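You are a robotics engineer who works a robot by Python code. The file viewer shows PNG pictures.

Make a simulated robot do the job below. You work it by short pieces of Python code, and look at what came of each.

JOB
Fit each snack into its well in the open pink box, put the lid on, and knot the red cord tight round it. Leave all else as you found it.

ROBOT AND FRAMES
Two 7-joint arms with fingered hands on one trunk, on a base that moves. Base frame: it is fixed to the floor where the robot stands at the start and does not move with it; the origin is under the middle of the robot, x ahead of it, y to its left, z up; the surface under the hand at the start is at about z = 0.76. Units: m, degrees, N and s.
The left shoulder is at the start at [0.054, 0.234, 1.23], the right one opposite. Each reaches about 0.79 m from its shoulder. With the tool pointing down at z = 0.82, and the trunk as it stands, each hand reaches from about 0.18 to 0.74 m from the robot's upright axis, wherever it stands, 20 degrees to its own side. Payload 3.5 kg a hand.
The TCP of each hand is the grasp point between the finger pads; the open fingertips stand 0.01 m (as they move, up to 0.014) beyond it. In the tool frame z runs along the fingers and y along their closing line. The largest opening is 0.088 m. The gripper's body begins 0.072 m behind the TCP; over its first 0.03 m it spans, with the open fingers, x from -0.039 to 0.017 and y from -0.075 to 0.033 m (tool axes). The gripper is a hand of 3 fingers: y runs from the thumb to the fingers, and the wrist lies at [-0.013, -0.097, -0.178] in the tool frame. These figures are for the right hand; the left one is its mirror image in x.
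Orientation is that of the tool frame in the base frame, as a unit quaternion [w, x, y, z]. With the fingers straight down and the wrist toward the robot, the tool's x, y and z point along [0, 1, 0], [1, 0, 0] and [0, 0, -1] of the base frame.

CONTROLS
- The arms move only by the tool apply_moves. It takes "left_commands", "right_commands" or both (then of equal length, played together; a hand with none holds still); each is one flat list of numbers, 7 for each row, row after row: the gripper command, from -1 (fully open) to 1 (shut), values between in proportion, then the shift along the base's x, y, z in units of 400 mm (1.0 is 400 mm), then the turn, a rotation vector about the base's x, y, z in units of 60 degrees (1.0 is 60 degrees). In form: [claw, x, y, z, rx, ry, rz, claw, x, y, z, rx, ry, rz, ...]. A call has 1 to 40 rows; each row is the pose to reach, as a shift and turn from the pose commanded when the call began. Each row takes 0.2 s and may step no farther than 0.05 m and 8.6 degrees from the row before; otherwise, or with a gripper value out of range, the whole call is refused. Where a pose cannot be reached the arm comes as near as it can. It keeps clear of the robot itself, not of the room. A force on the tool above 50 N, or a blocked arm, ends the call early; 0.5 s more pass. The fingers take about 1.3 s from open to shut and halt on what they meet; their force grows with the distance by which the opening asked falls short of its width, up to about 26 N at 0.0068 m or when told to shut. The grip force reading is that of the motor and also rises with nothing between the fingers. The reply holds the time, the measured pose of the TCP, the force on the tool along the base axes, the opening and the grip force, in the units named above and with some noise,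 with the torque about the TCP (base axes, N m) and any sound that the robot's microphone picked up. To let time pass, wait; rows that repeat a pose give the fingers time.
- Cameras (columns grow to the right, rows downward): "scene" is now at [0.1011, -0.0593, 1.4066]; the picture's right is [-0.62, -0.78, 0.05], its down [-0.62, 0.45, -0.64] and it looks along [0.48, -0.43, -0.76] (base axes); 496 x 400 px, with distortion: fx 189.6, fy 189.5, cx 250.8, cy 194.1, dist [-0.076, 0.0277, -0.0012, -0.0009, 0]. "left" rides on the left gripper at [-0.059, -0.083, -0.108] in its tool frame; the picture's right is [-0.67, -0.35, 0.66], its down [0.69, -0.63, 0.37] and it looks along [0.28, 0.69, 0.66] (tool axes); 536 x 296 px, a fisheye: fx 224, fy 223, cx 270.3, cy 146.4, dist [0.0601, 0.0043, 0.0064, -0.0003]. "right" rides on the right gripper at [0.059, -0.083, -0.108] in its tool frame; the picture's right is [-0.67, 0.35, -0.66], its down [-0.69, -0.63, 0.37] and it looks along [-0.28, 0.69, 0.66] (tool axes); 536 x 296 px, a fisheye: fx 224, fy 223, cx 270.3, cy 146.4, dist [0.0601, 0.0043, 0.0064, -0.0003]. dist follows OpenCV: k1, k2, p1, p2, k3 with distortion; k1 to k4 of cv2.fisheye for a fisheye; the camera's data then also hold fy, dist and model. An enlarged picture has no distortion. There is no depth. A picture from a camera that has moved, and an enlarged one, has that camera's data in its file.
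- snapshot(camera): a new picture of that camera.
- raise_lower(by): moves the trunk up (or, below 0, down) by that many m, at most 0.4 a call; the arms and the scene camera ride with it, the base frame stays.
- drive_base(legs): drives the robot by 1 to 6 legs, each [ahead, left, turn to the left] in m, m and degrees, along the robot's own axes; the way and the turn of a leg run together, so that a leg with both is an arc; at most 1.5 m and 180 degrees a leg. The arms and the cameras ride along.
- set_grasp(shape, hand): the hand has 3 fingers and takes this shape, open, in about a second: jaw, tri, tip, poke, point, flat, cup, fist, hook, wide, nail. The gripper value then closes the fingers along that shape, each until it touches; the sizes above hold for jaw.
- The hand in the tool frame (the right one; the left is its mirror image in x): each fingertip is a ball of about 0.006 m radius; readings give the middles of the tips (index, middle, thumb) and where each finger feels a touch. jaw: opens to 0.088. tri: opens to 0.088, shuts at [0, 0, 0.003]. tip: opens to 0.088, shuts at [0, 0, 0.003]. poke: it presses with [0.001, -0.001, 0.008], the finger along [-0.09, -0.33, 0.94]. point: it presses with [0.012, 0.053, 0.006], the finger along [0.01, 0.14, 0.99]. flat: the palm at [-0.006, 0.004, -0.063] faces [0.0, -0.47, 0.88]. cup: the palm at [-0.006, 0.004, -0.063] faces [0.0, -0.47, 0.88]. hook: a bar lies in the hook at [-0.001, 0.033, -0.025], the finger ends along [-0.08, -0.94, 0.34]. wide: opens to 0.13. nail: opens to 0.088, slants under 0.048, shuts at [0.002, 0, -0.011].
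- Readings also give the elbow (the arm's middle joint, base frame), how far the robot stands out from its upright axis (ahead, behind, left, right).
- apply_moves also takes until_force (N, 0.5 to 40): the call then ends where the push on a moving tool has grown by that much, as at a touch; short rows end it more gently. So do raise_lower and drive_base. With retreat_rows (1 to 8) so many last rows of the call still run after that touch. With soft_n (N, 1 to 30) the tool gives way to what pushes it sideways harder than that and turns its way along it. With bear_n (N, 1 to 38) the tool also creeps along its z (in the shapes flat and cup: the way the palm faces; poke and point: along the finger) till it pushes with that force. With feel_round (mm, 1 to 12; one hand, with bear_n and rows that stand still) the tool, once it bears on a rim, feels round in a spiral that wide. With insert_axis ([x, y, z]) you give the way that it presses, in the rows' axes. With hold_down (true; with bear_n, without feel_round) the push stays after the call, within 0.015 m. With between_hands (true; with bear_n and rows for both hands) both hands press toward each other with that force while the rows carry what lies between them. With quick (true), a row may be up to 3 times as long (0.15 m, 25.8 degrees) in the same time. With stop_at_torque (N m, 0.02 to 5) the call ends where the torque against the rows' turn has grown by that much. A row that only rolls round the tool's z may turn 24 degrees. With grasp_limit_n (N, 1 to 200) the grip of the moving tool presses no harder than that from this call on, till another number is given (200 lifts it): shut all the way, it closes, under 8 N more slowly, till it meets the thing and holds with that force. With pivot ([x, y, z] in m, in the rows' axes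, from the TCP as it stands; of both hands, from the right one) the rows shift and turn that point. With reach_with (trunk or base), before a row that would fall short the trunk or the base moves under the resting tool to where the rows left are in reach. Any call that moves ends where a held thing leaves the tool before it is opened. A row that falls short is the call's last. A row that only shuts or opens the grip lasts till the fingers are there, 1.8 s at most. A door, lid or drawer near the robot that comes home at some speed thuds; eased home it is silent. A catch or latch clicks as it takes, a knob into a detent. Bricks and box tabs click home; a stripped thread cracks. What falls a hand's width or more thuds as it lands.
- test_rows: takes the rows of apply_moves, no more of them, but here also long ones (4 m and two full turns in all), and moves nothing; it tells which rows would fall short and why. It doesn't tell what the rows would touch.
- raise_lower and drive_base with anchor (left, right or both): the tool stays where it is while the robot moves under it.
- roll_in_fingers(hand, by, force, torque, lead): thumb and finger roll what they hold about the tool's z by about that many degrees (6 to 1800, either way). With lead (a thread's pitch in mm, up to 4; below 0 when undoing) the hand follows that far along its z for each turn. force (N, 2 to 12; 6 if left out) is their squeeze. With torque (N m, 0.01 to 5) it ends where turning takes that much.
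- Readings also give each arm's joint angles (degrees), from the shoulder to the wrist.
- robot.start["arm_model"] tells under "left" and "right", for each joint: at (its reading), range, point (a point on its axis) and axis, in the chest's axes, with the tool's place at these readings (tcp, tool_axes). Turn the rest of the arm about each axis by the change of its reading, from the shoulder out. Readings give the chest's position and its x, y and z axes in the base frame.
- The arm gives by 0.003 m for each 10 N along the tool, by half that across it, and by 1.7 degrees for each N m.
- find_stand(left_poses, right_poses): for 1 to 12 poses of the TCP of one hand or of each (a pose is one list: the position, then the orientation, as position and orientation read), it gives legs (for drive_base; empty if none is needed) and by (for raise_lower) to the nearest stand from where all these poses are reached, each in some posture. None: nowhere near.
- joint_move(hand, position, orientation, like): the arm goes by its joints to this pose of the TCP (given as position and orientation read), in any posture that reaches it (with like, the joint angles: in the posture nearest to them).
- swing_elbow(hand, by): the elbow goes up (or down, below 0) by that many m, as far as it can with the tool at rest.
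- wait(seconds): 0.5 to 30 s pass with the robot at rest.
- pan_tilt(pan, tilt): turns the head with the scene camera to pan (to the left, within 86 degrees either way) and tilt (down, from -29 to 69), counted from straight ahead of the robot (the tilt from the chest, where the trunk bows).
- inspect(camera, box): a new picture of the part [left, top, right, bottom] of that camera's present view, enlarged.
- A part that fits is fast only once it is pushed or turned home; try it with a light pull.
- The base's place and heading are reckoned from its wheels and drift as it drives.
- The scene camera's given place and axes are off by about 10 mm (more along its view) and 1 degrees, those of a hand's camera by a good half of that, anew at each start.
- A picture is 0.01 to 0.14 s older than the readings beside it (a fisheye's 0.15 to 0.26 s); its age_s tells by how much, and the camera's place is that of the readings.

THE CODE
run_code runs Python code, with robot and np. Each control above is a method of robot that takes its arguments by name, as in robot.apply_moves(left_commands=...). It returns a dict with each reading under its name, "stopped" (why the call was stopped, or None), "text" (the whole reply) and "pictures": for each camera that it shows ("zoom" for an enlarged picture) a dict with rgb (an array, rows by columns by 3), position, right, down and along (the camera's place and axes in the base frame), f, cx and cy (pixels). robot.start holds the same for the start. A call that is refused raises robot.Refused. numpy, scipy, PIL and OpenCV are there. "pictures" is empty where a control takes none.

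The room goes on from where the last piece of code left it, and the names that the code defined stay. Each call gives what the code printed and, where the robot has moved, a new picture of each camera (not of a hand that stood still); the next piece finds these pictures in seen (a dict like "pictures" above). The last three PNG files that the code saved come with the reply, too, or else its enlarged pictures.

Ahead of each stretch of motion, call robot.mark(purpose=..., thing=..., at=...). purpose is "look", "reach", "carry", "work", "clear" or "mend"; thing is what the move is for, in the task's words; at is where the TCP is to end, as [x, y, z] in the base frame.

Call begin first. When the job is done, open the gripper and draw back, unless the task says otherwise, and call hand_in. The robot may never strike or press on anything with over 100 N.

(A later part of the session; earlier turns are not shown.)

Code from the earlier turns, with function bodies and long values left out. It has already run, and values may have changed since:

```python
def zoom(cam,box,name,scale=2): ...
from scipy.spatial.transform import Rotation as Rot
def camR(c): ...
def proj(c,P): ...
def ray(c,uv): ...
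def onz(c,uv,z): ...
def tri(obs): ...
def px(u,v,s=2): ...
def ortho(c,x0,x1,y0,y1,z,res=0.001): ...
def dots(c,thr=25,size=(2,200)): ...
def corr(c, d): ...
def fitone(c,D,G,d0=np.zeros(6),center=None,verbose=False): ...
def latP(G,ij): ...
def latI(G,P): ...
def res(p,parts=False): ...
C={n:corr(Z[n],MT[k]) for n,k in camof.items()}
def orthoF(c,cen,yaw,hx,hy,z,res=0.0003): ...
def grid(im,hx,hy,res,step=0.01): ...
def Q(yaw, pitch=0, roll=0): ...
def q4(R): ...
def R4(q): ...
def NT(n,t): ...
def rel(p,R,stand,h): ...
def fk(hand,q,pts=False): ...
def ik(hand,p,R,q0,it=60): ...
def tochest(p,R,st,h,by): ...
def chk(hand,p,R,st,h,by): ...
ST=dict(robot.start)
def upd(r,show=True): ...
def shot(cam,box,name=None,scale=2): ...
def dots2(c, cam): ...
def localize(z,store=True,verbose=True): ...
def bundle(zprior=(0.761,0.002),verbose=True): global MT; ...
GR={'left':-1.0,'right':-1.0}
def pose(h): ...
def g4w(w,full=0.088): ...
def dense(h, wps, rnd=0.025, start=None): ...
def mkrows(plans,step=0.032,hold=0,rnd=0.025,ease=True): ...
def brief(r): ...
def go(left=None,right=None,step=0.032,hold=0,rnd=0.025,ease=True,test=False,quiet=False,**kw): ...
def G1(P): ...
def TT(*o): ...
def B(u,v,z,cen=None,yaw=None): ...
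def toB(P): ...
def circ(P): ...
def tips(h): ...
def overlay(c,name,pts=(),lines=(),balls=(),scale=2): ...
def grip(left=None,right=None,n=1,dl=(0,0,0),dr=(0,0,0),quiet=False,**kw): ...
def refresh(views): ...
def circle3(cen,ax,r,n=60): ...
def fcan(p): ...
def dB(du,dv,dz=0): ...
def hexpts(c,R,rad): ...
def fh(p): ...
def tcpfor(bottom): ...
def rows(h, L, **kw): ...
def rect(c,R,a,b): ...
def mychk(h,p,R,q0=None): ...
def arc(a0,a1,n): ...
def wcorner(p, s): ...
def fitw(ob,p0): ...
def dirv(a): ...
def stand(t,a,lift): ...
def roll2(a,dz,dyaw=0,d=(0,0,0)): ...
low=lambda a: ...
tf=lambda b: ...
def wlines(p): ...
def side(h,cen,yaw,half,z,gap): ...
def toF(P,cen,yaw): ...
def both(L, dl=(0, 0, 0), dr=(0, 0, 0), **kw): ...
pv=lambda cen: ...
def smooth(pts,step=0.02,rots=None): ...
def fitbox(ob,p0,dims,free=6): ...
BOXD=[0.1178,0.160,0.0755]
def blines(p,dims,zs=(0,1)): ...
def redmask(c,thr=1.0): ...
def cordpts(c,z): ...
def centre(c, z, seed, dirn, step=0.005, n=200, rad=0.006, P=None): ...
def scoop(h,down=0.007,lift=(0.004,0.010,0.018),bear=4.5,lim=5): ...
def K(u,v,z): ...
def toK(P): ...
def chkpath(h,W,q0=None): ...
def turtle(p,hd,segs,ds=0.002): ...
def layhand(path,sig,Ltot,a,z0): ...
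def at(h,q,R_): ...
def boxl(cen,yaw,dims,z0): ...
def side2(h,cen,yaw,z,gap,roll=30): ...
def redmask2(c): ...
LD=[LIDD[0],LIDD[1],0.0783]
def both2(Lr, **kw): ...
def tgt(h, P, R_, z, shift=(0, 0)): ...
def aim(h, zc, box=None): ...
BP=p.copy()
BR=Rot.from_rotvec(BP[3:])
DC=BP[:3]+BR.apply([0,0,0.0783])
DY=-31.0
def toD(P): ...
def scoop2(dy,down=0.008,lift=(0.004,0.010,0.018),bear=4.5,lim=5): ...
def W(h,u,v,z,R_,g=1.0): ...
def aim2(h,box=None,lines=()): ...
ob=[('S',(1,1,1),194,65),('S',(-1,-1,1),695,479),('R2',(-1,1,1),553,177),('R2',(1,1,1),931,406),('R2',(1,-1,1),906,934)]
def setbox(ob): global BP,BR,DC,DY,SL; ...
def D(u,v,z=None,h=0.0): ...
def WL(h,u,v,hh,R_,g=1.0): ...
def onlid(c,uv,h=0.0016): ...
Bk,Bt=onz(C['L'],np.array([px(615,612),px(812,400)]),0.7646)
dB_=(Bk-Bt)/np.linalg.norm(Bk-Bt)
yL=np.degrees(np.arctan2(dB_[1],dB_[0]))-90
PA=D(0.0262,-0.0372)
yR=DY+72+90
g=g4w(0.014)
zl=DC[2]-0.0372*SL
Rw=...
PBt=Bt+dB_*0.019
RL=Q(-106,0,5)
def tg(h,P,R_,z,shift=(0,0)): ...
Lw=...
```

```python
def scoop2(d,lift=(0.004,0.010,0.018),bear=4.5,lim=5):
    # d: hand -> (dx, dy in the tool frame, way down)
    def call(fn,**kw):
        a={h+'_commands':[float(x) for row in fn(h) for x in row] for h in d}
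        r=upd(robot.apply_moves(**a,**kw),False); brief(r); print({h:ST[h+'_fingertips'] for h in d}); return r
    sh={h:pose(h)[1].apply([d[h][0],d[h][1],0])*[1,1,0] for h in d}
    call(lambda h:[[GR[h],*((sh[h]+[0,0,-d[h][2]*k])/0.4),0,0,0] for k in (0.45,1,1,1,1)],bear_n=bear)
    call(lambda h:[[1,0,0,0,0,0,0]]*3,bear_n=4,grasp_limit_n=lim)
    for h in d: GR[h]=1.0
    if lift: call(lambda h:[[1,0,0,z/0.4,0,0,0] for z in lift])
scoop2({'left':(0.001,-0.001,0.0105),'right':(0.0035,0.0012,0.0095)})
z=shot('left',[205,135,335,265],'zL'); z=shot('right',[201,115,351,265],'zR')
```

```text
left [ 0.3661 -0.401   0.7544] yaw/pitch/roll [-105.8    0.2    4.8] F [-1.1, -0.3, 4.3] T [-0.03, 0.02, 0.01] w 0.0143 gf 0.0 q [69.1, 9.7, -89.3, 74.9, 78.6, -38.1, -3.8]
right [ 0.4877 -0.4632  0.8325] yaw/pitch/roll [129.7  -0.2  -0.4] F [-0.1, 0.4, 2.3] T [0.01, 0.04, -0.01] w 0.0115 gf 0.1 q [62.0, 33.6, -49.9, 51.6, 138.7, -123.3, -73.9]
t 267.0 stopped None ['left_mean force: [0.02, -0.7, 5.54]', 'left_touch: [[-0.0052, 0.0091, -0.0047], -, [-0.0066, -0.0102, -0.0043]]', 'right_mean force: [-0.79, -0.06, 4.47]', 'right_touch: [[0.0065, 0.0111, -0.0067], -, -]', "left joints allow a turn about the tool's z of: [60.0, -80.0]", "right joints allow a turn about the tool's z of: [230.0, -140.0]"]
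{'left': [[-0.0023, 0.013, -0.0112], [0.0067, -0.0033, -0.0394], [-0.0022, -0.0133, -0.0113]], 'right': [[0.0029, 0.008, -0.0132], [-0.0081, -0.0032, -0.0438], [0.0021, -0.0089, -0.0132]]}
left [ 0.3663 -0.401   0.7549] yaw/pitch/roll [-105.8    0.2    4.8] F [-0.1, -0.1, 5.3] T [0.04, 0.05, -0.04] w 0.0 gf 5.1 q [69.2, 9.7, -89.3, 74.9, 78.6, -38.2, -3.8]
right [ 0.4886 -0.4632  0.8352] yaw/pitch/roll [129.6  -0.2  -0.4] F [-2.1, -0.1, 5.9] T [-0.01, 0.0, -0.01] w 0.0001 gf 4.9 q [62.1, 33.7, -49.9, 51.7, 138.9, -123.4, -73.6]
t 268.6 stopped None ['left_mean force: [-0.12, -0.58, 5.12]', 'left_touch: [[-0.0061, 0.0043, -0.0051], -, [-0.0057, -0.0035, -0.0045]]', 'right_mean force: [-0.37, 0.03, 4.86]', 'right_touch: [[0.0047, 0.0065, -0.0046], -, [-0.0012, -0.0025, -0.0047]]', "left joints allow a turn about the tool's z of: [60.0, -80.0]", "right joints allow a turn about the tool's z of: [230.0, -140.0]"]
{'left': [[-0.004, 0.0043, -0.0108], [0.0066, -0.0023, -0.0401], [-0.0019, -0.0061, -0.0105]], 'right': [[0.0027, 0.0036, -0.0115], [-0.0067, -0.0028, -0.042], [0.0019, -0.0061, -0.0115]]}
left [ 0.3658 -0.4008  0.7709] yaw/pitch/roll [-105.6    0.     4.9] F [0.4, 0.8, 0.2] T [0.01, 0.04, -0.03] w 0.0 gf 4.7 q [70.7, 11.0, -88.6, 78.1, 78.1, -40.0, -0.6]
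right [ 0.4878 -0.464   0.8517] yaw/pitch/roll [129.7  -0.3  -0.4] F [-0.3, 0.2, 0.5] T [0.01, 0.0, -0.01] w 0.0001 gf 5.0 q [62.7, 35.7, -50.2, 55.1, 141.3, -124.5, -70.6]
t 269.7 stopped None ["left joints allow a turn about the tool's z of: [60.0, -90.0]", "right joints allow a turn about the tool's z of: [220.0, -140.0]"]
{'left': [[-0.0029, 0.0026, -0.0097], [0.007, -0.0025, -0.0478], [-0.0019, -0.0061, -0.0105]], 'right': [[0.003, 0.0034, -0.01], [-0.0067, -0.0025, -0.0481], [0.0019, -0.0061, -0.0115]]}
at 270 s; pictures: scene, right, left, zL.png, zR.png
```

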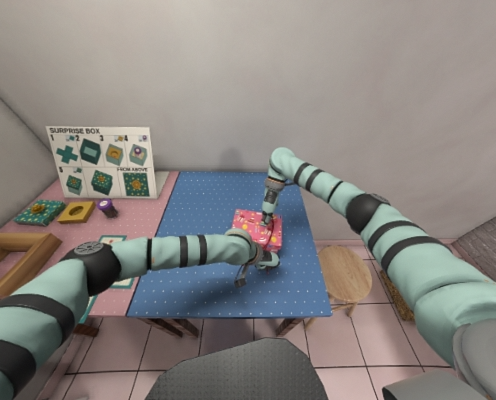

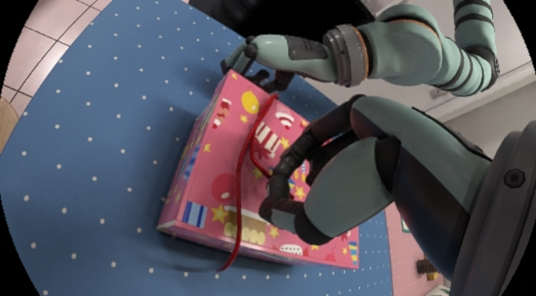

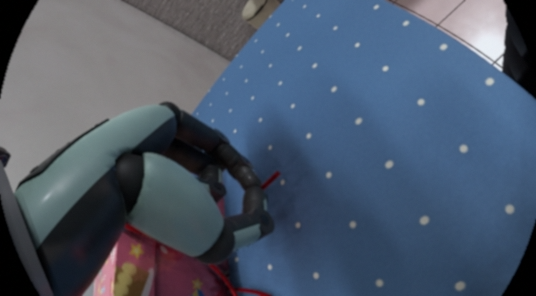

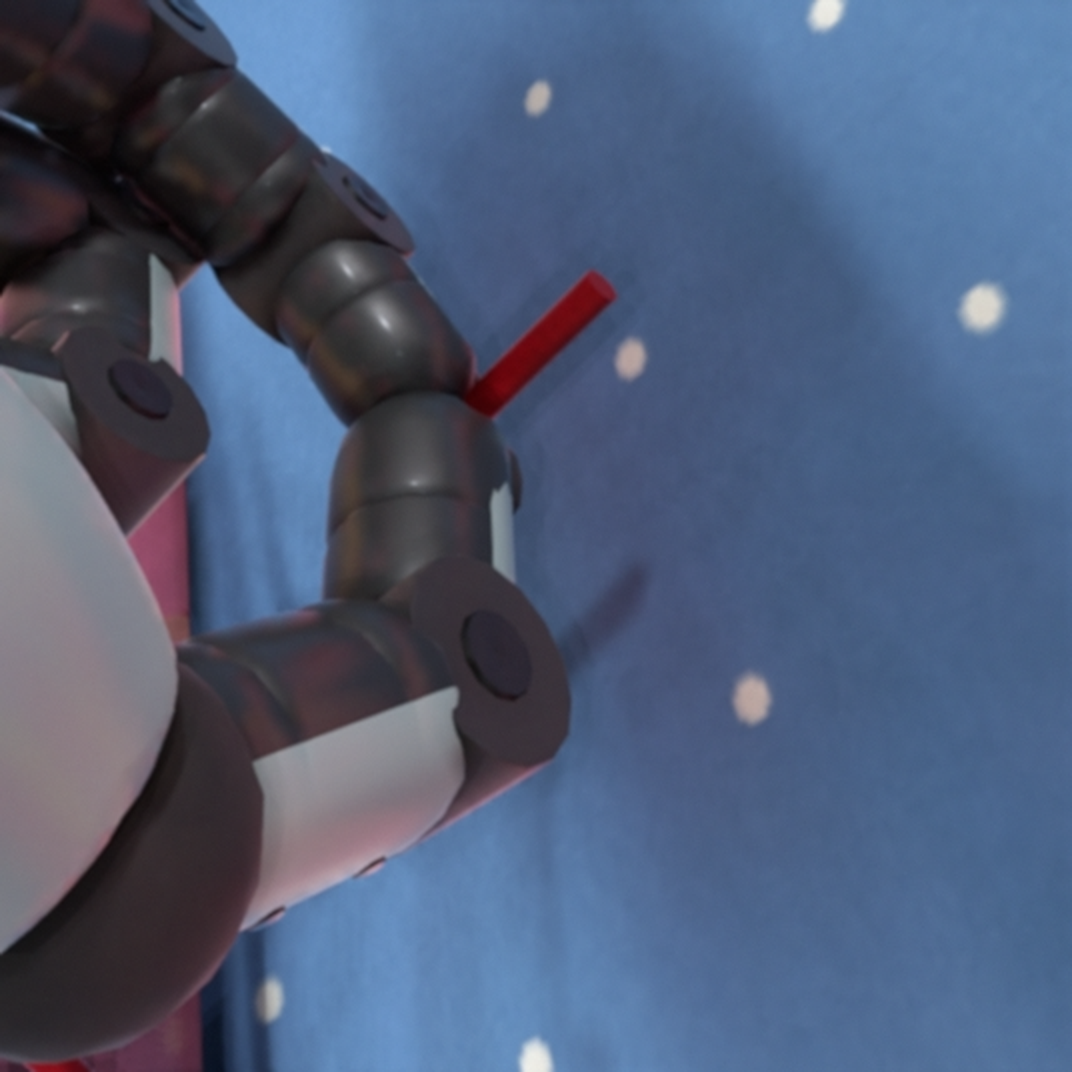

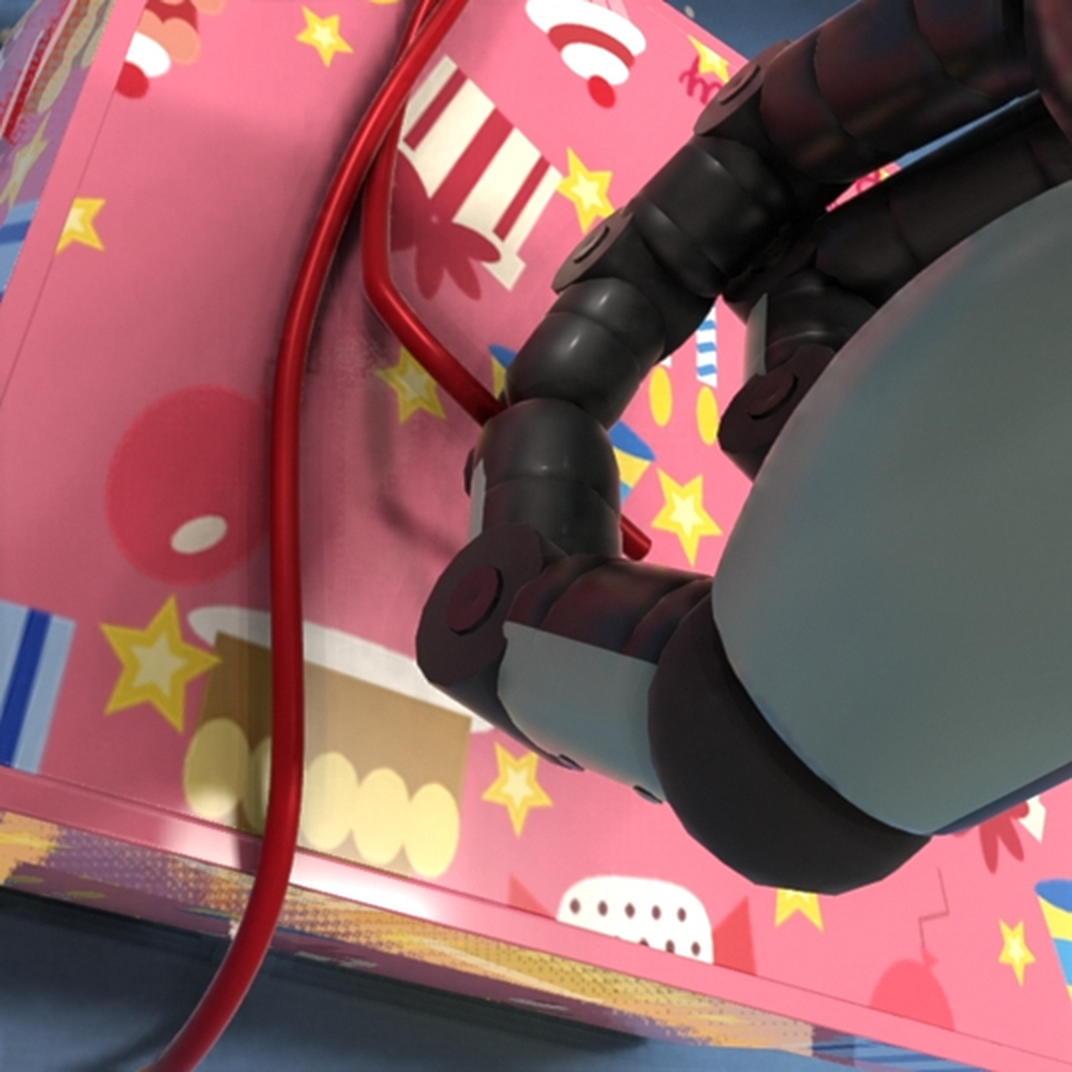

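```python
robot.mark(purpose='work',thing='red cord',at=[float(x) for x in D(0.14,-0.11,0.86)])
Lw=[W('left',-0.135,-0.035,0.82,Q(-110,0,3)),W('left',-0.152,0.005,0.865,Q(-118))]
Rw=[WL('right',0.032,-0.015,0.055,Q(108)),WL('right',0.06,0.005,0.11,Q(72,4,0))]
r=go(left=Lw,right=Rw,step=0.024,rnd=0.025)
refresh([('S','scene',[140,165,340,320],[215,175,315,275])]); overlay(C['S'],'ovS')
z=shot('right',[120,90,326,296],'zR'); z=shot('left',[150,130,316,296],'zL')
```

```text
left [ 0.3626 -0.3384  0.8595] yaw/pitch/roll [-118.     0.    -0.1] F [0.6, -1.2, 0.2] T [0.01, 0.02, 0.03] w 0.0 gf 4.9 q [77.3, 25.9, -83.9, 95.5, 103.6, -50.7, -15.1]
right [ 0.5439 -0.4461  0.947 ] yaw/pitch/roll [72.   3.9  0. ] F [0.0, 0.2, 0.7] T [-0.02, -0.04, 0.0] w 0.0001 gf 5.0 q [60.7, 47.7, -42.5, 75.4, 125.8, -85.6, -30.5]
t 273.2 stopped None ["left joints allow a turn about the tool's z of: [220.0, -120.0]", "right joints allow a turn about the tool's z of: [140.0, -70.0]"]
scene dots 278 276 rms 0.11 shift [ 0.0005 -0.    ]
at 273 s; pictures: scene, right, left, ovS.png, zR.png, zL.png
```

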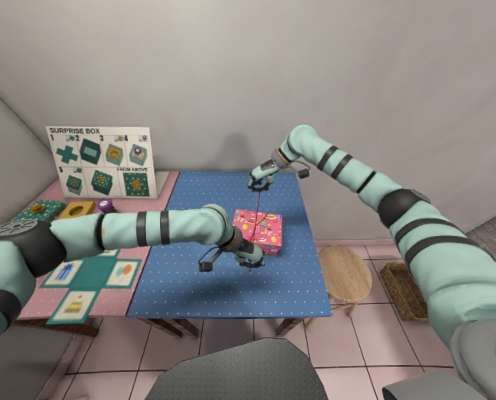

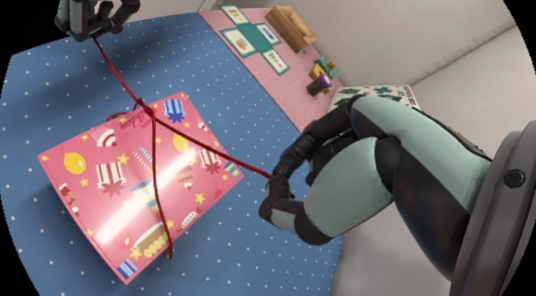

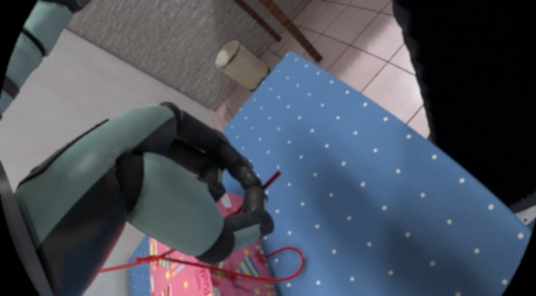

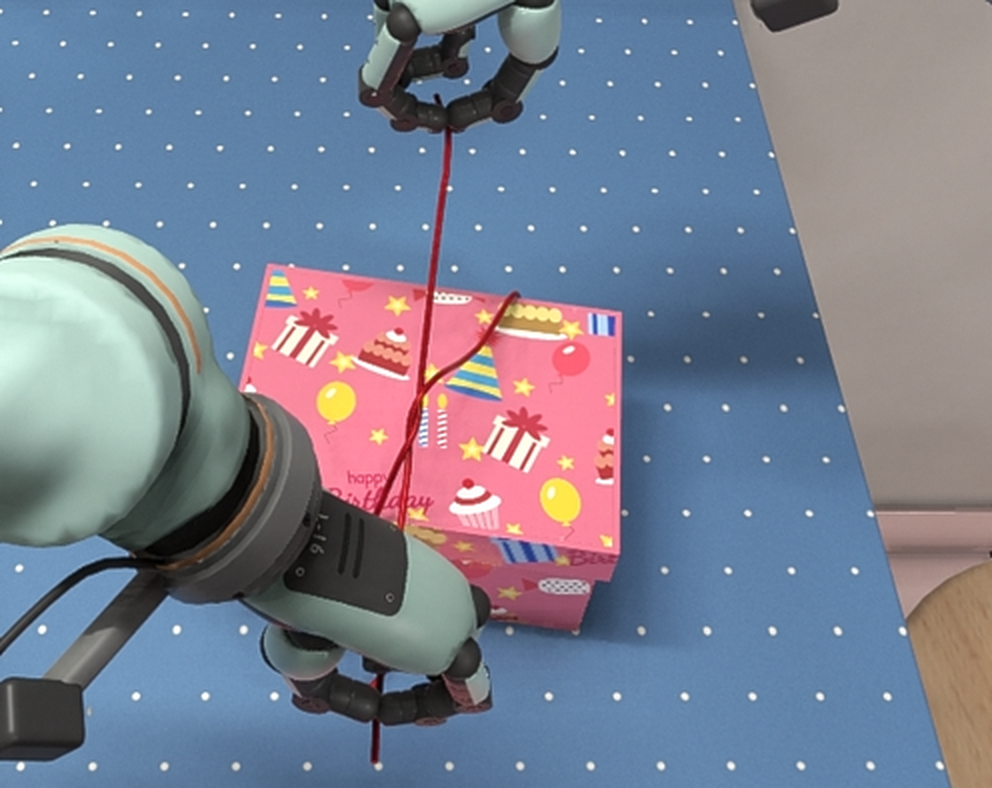

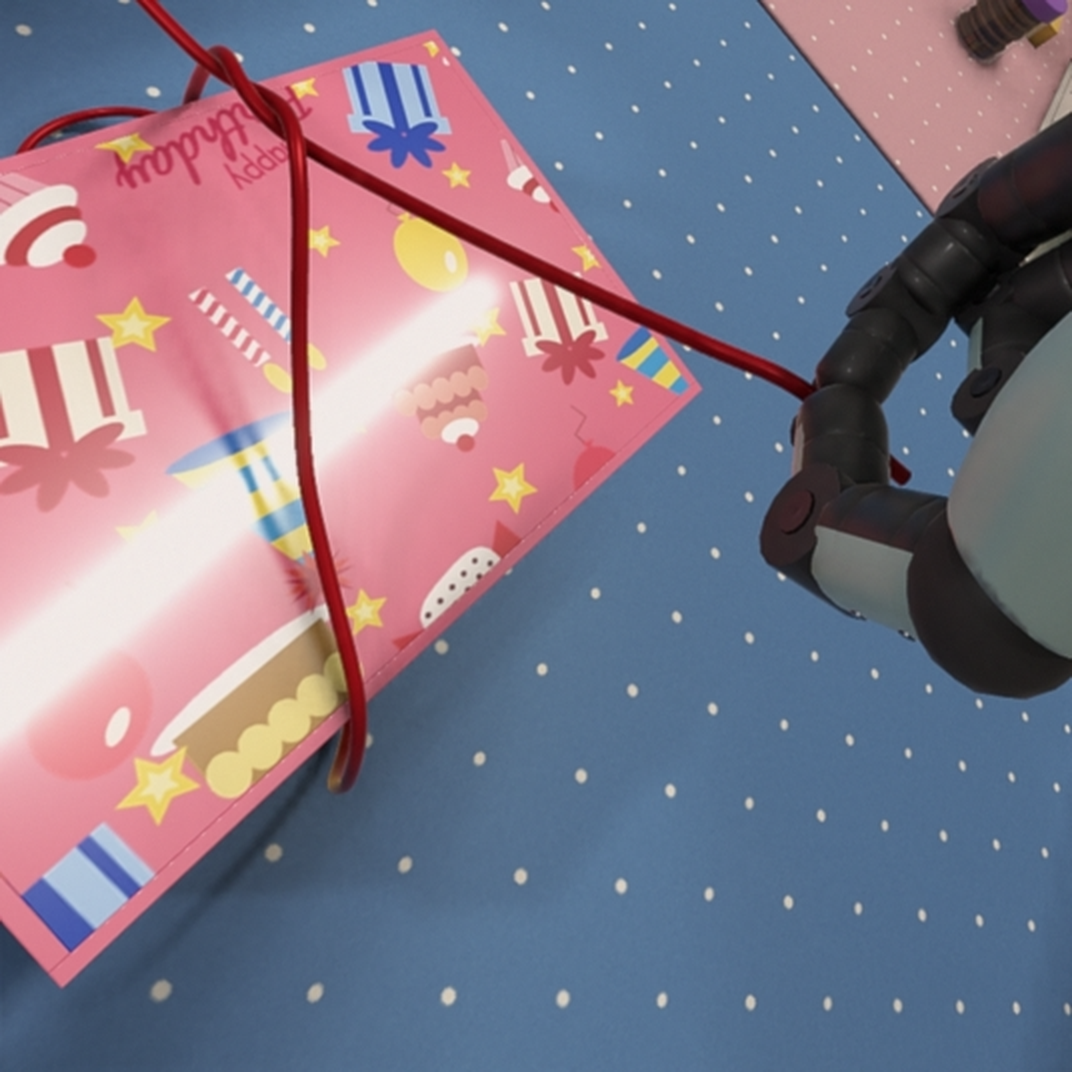

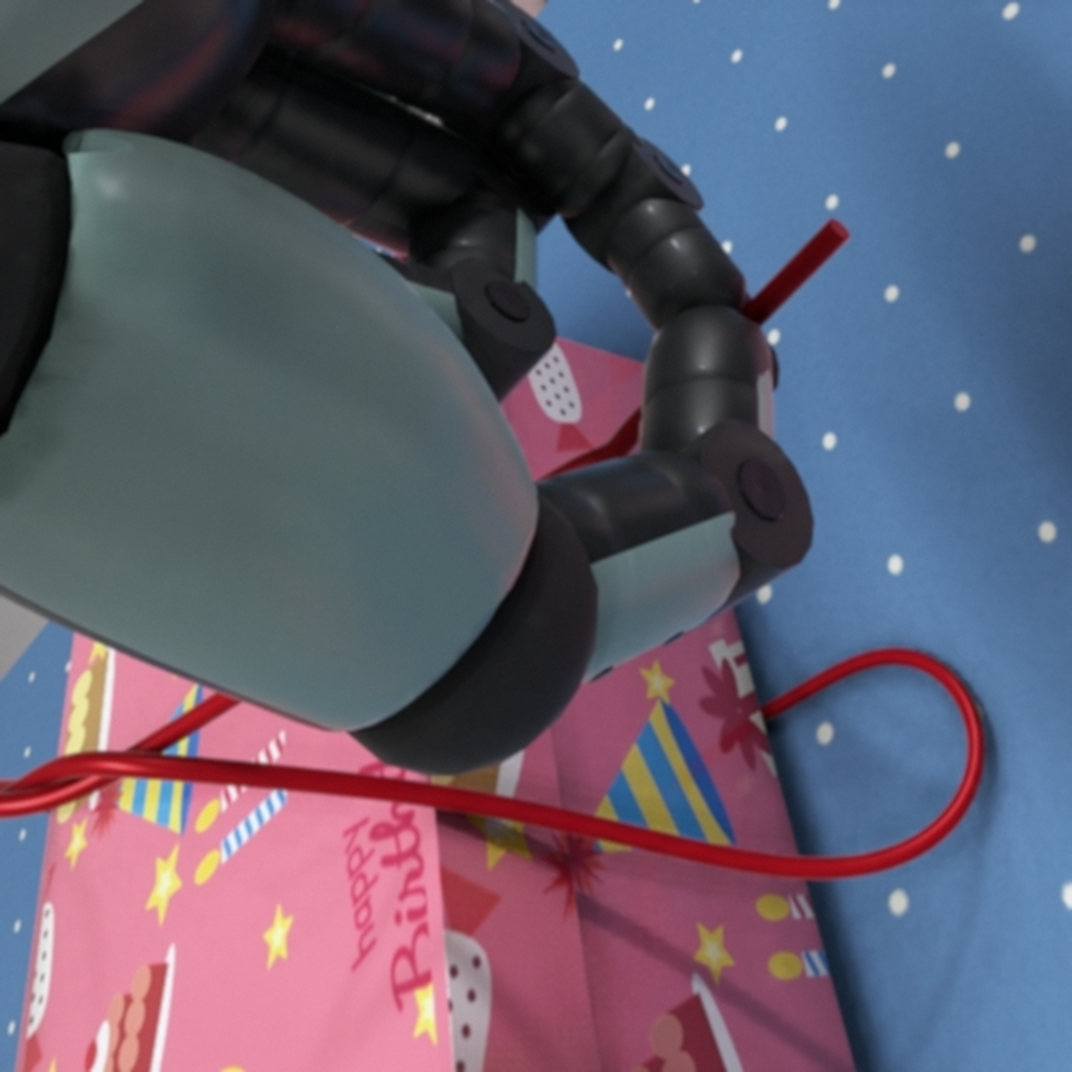

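```python
Lw=[W('left',-0.168,0.03,0.882,Q(-128)),W('left',-0.168,0.062,0.868,Q(-140))]
Rw=[WL('right',0.118,-0.012,0.105,Q(56,6,0)),WL('right',0.15,-0.065,0.045,Q(40,4,0))]
t_=go(left=Lw,right=Rw,test=True)
r=go(left=Lw,right=Rw,step=0.02,rnd=0.03,until_force=2.5)
refresh([('S','scene',[140,165,340,320],[205,185,315,295])]); overlay(C['S'],'ovS')
z=shot('right',[100,20,330,250],'zR'); z=shot('left',[100,130,316,296],'zL')
```

```text
7 rows: every row is in reach
left fingertips at the last pose, as now bent (base frame): [[0.374, -0.281, 0.87], [0.384, -0.285, 0.908], [0.381, -0.276, 0.871]]
right fingertips at the last pose, as now bent (base frame): [[0.582, -0.552, 0.889], [0.582, -0.566, 0.927], [0.575, -0.56, 0.89]]
left [ 0.3782 -0.2807  0.8604] yaw/pitch/roll [-140.3   -0.1    0.2] F [0.8, 1.2, -0.4] T [0.02, 0.01, 0.02] w 0.0 gf 4.8 q [73.9, 30.8, -79.2, 93.3, 124.2, -68.5, -44.0]
right [ 0.5824 -0.5572  0.88  ] yaw/pitch/roll [40.   4.2  0.2] F [-0.1, 0.1, -0.5] T [-0.01, -0.02, -0.01] w 0.0001 gf 5.1 q [53.8, 49.1, -40.1, 63.7, 110.1, -65.6, -25.9]
t 280.4 stopped None ["left joints allow a turn about the tool's z of: [200.0, -140.0]", "right joints allow a turn about the tool's z of: [160.0, -30.0]"]
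scene dots 278 277 rms 0.12 shift [ 0.0006 -0.0001]
at 280 s; pictures: scene, right, left, ovS.png, zR.png, zL.png
```

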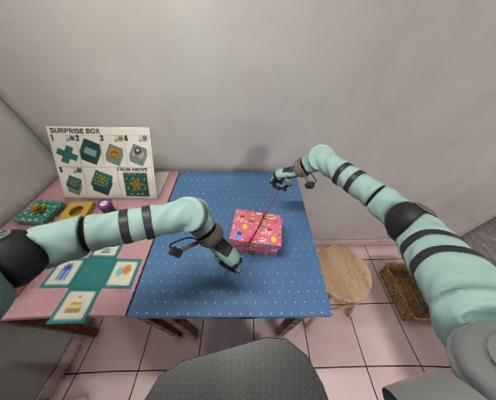

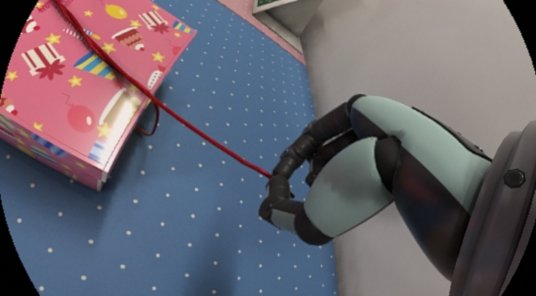

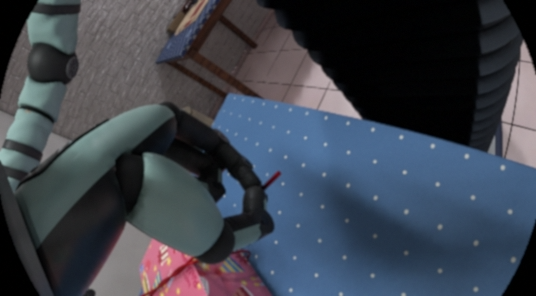

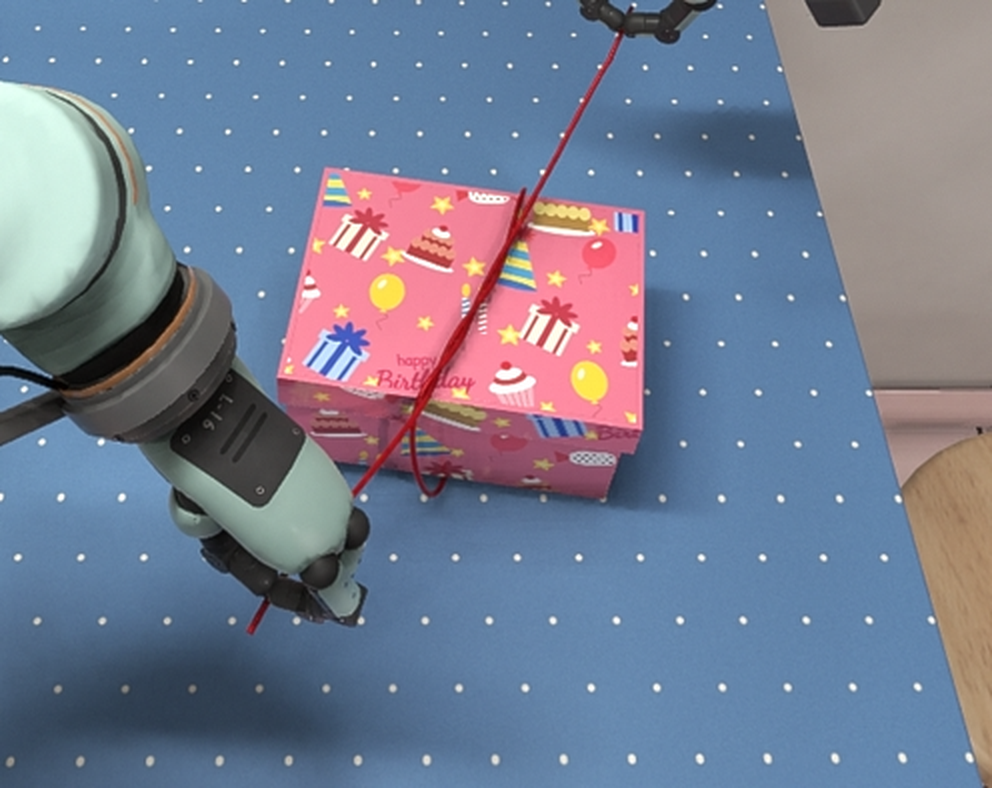

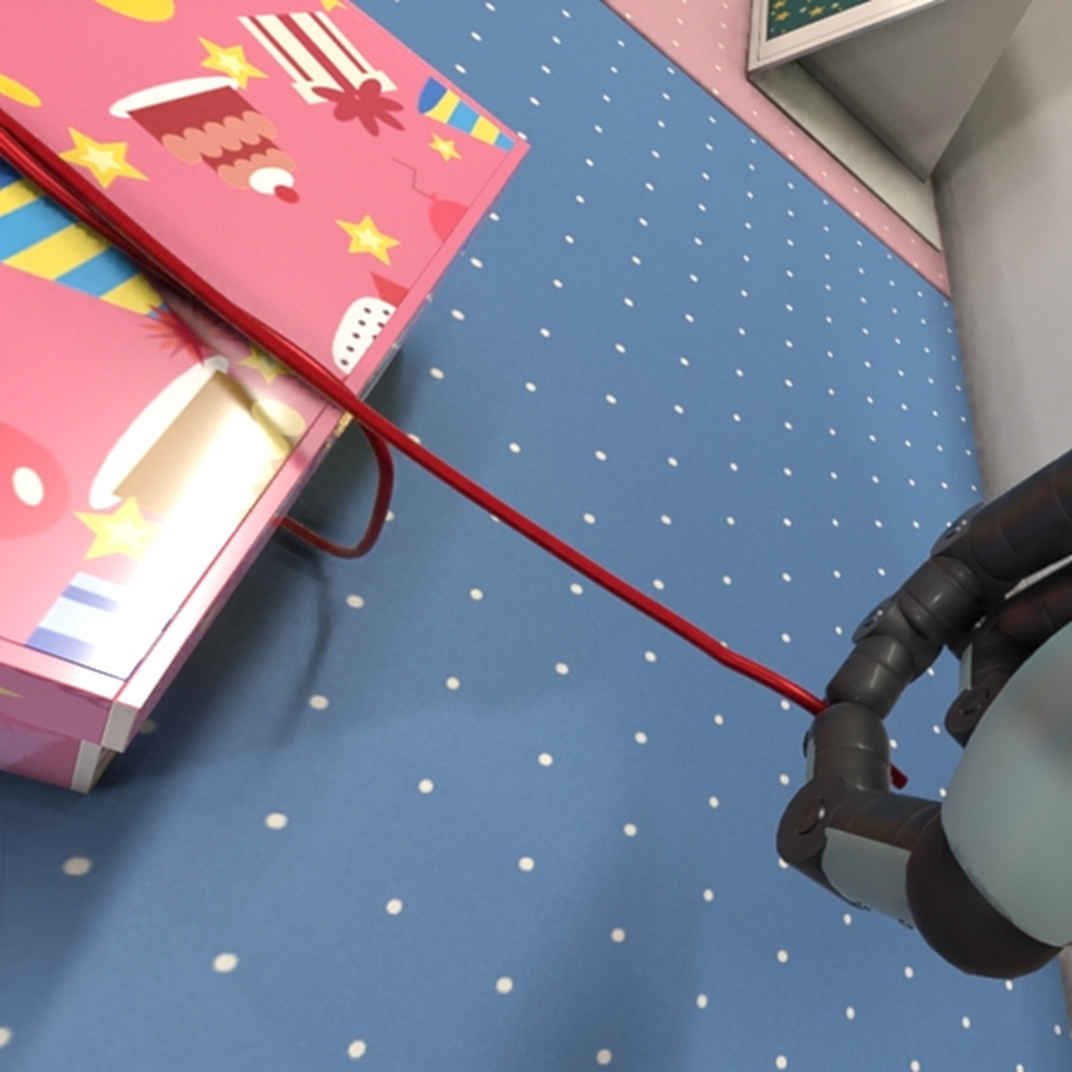

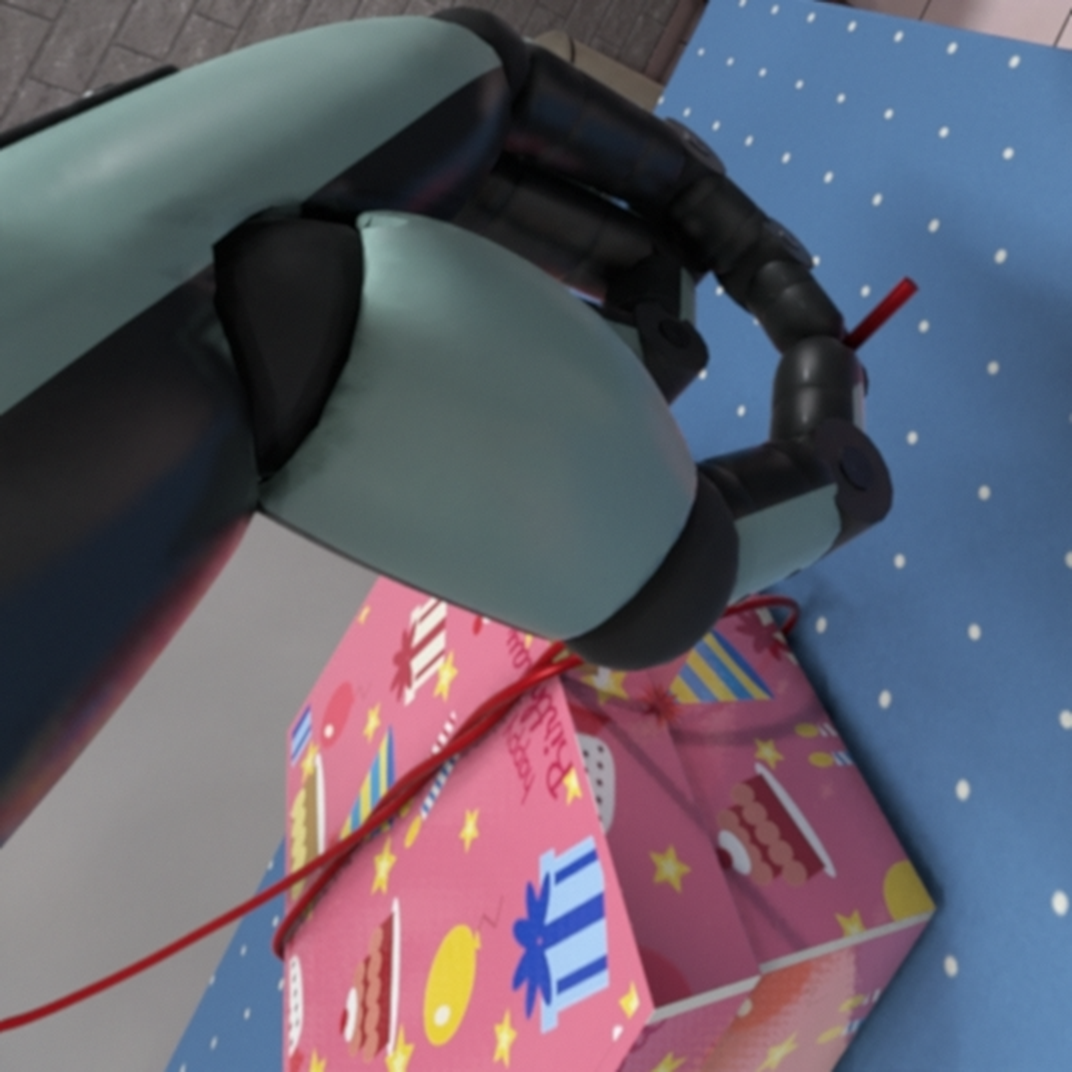

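```python
print(pose('left'),pose('right'))
c=shot('scene',[228,203,298,273],'a.png')
```

```text
(array([ 0.3782, -0.2807,  0.8604]), Rotation.from_matrix(array([[ 0.6386, -0.7695,  0.0036],
                            [-0.7695, -0.6386, -0.0017],
                            [ 0.0036, -0.0017, -1.    ]]))) (array([ 0.5824, -0.5572,  0.88  ]), Rotation.from_matrix(array([[-0.6435,  0.7635,  0.054 ],
                            [ 0.7654,  0.6416,  0.0498],
                            [ 0.0033,  0.0734, -0.9973]])))
at 280 s; pictures: a.png.png
```

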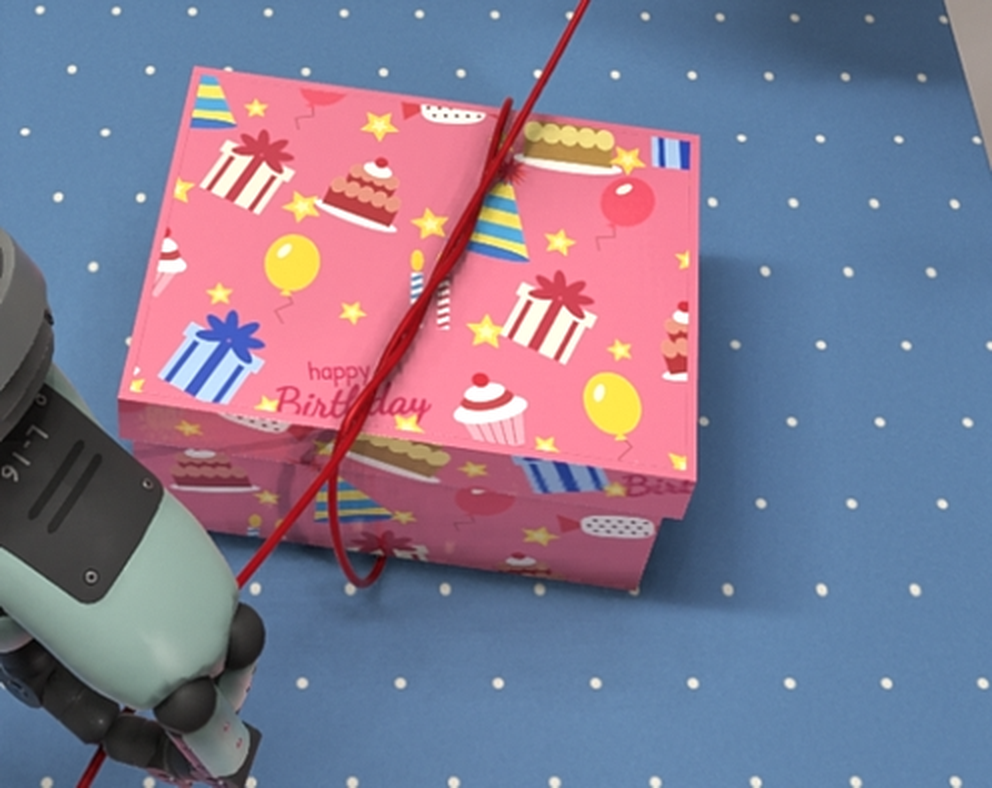

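```python
refresh([('s','scene',[140,165,340,320],[190,170,340,300]),('l','left',[150,0,480,296],[150,0,480,296]),('r','right',[30,0,330,296],[30,0,330,296])])
```

```text
scene dots 277 276 rms 0.12 shift [ 0.0006 -0.0001]
left dots 60 59 rms 0.23 shift [-0.0012  0.0004]
right dots 114 114 rms 0.22 shift [-0.0009 -0.0015]
at 280 s; pictures: 629_zoom.png, 630_zoom.png, 631_zoom.png
```

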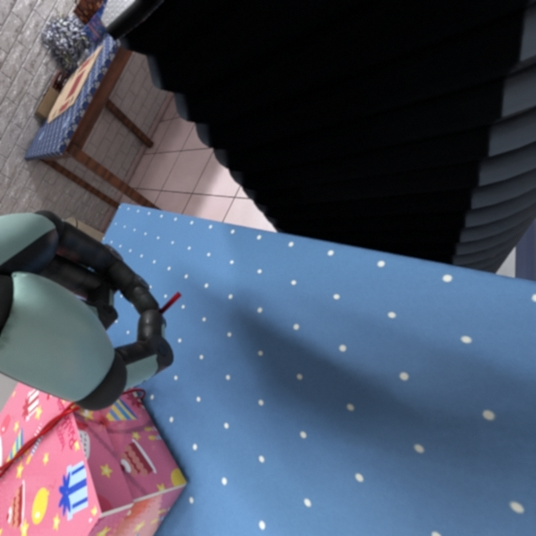

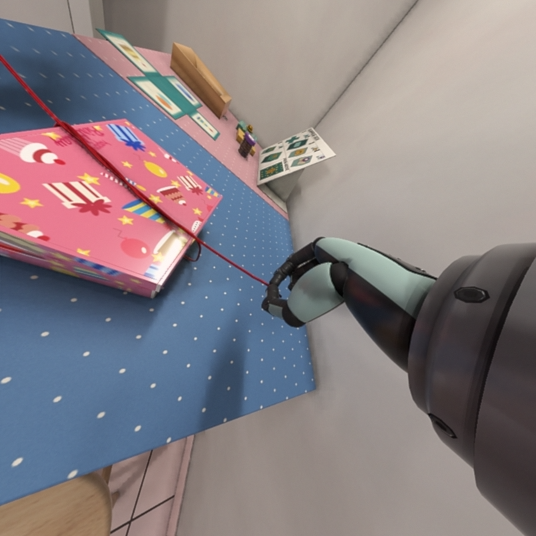

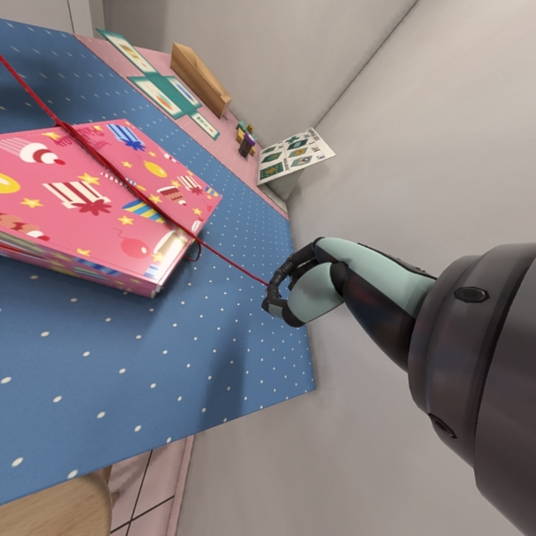

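```python
def trows(h,poses):
    p0,R0=pose(h); L=[]; prev=np.zeros(3)
    for p,R_ in poses:
        rv=(R_*R0.inv()).as_rotvec(); a=np.linalg.norm(rv)
        if a>1e-6:
            c=[rv*(1+2*np.pi*k/a) for k in (-1,0,1)]; rv=min(c,key=lambda x:np.linalg.norm(x-prev))
        prev=rv; L+= [1.0,*((p-p0)/0.4),*(np.degrees(rv)/60)]
    return robot.test_rows(**{h+'_commands':[float(x) for x in L]})['text']
for pit in (0,-25,25):
    ys=list(range(20,-221,-20))
    print('right',pit,ys); print(trows('right',[(D(0,-0.05,h=0.03),Q(y,pit)) for y in ys])[:700])
for pit in (0,-25,25):
    ys=list(range(-120,161,20))
    print('left',pit,ys); print(trows('left',[(D(0,0.0,h=0.05),Q(y,pit)) for y in ys])[:700])
```

```text
right 0 [20, 0, -20, -40, -60, -80, -100, -120, -140, -160, -180, -200, -220]
right hand would fall short: row 8, 9, 10, 11, 12, 13 (row 8: the arm would meet the robot's body; short by 0.0 m and 22.0 degrees; another posture of the arm reaches the last pose; with reach_with the robot looks for a place from which the rows are in reach)
right fingertips at the last pose, as now bent (base frame): [[0.454, -0.464, 0.88], [0.466, -0.459, 0.918], [0.463, -0.468, 0.881]]
right -25 [20, 0, -20, -40, -60, -80, -100, -120, -140, -160, -180, -200, -220]
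right hand would fall short: row 9, 10, 11, 12, 13 (row 9: joint 3, 7 at its end (1 is at the shoulder); short by 0.002 m and 15.0 degrees; another posture of the arm reaches the last pose; with reach_with the robot looks for a place from which the rows are in reach)
right fingertips at the last pose, as now bent (base frame): [[0.451, -0.461, 0.878], [0.45, -0.446, 0.915], [0.459, -0.465, 0.883]]
right 25 [20, 0, -20, -40, -60, -80, -100, -120, -140, -160, -180, -200, -220]
right hand would fall short: row 6, 7, 8, 9, 10, 11, 12, 13 (row 6: the arm would meet the other arm; short by 0.0 m and 16.0 degrees; the last pose is in reach with the trunk moved by -0.1 m; with reach_with the robot looks for a place from which the rows are in reach)
right fingertips at the last pose, as now bent (base frame): [[0.458, -0.467, 0.881], [0.481, -0.472, 0.913], [0.466, -0.471, 0.878]]
left 0 [-120, -100, -80, -60, -40, -20, 0, 20, 40, 60, 80, 100, 120, 140, 160]
left hand would fall short: row 9, 10, 11, 12, 13, 14, 15 (row 9: the arm would meet the robot's body; short by 0.0 m and 14.0 degrees; no clear posture reaches the last pose from here; it does with the base 0.1 m ahead and 0.0 to the left and the trunk moved by -0.15; with reach_with the robot looks for a place from which the rows are in reach)
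left fingertips at the last pose, as now bent (base frame): [[0.485, -0.418, 0.904], [0.487, -0.429, 0.942], [0.493, -0.422, 0.904]]
left -25 [-120, -100, -80, -60, -40, -20, 0, 20, 40, 60, 80, 100, 120, 140, 160]
left hand would fall short: row 1, 2, 11, 12, 13, 14, 15 (row 1: the arm is stretched; short by 0.005 m and 1.0 degrees; the last pose is in reach with the trunk moved by -0.05 m; with reach_with the robot looks for a place from which the rows are in reach)
left fingertips at the last pose, as now bent (base frame): [[0.482, -0.416, 0.901], [0.468, -0.422, 0.938], [0.489, -0.42, 0.906]]
left 25 [-120, -100, -80, -60, -40, -20, 0, 20, 40, 60, 80, 100, 120, 140, 160]
left hand would fall short: row 8, 9, 10, 11, 12, 13, 14, 15 (row 8: the arm would meet the robot's body; short by 0.0 m and 7.0 degrees; no clear posture reaches the last pose from here; it does with the base 0.2 m ahead and 0.0 to the left and the trunk moved by -0.15; with reach_with the robot looks for a place from which the rows are in reach)
left fingertips at the last pose, as now bent (base frame): [[0.49, -0.419, 0.904], [0.506, -0.436, 0.936], [0.497, -0.423, 0.901]]
at 280 s; pictures: scene
```

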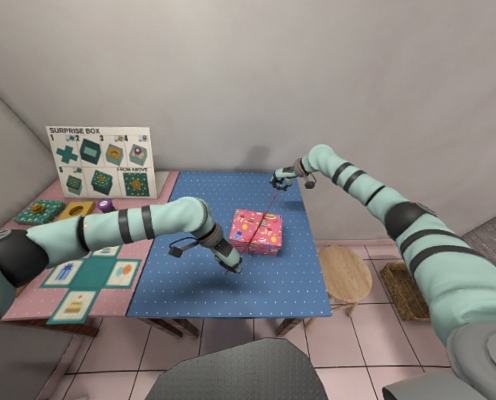

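```python
def pol(r,a,u0=0.,v0=0.): return (u0+r*np.cos(np.radians(a)),v0+r*np.sin(np.radians(a)))
zl=DC[2]+0.012
Wr=[W('right',*pol(0.177,-40),zl,Q(18,0))]; Wl=[W('left',*pol(0.185,140),zl,Q(-150,0))]
r=go(left=Wl,right=Wr,step=0.014,test=True)
if 'short' not in r['text']:
    robot.mark(purpose='work',thing='red cord',at=[float(x) for x in Wr[-1][0]])
    r=go(left=Wl,right=Wr,step=0.014,hold=2)
    print({k:v for k,v in r.items() if 'force' in k})
    shot('scene',[215,190,305,280],'s1'); shot('right',[30,0,330,296],'r1'); shot('left',[150,60,380,296],'l1')
```

```text
10 rows: every row is in reach
left fingertips at the last pose, as now bent (base frame): [[0.426, -0.247, 0.859], [0.436, -0.253, 0.897], [0.434, -0.243, 0.859]]
right fingertips at the last pose, as now bent (base frame): [[0.545, -0.586, 0.858], [0.543, -0.598, 0.896], [0.536, -0.591, 0.859]]
left [ 0.4299 -0.2464  0.8502] yaw/pitch/roll [-149.9    0.2    0.3] F [0.4, 0.1, -0.6] T [0.04, 0.0, 0.03] w 0.0 gf 4.8 q [72.5, 31.2, -76.5, 81.3, 135.6, -83.1, -60.2]
right [ 0.5424 -0.5892  0.8485] yaw/pitch/roll [18.2 -0.3 -0. ] F [0.1, 0.1, 0.7] T [0.03, -0.04, 0.0] w 0.0001 gf 5.0 q [47.4, 58.5, -46.9, 78.8, 89.0, -52.6, 6.6]
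t 283.0 stopped None ['left_mean force: [0.28, -0.18, -0.09]', 'right_mean force: [-0.31, -0.15, 0.03]', "left joints allow a turn about the tool's z of: [180.0, -160.0]", "right joints allow a turn about the tool's z of: [150.0, -60.0]"]
{'left_force': [0.4, 0.1, -0.6], 'left_mean force': [0.28, -0.18, -0.09], 'left_finger_force': 4.8, 'right_force': [0.1, 0.1, 0.7], 'right_mean force': [-0.31, -0.15, 0.03], 'right_finger_force': 5.0}
at 283 s; pictures: scene, right, left, s1.png, r1.png, l1.png
```

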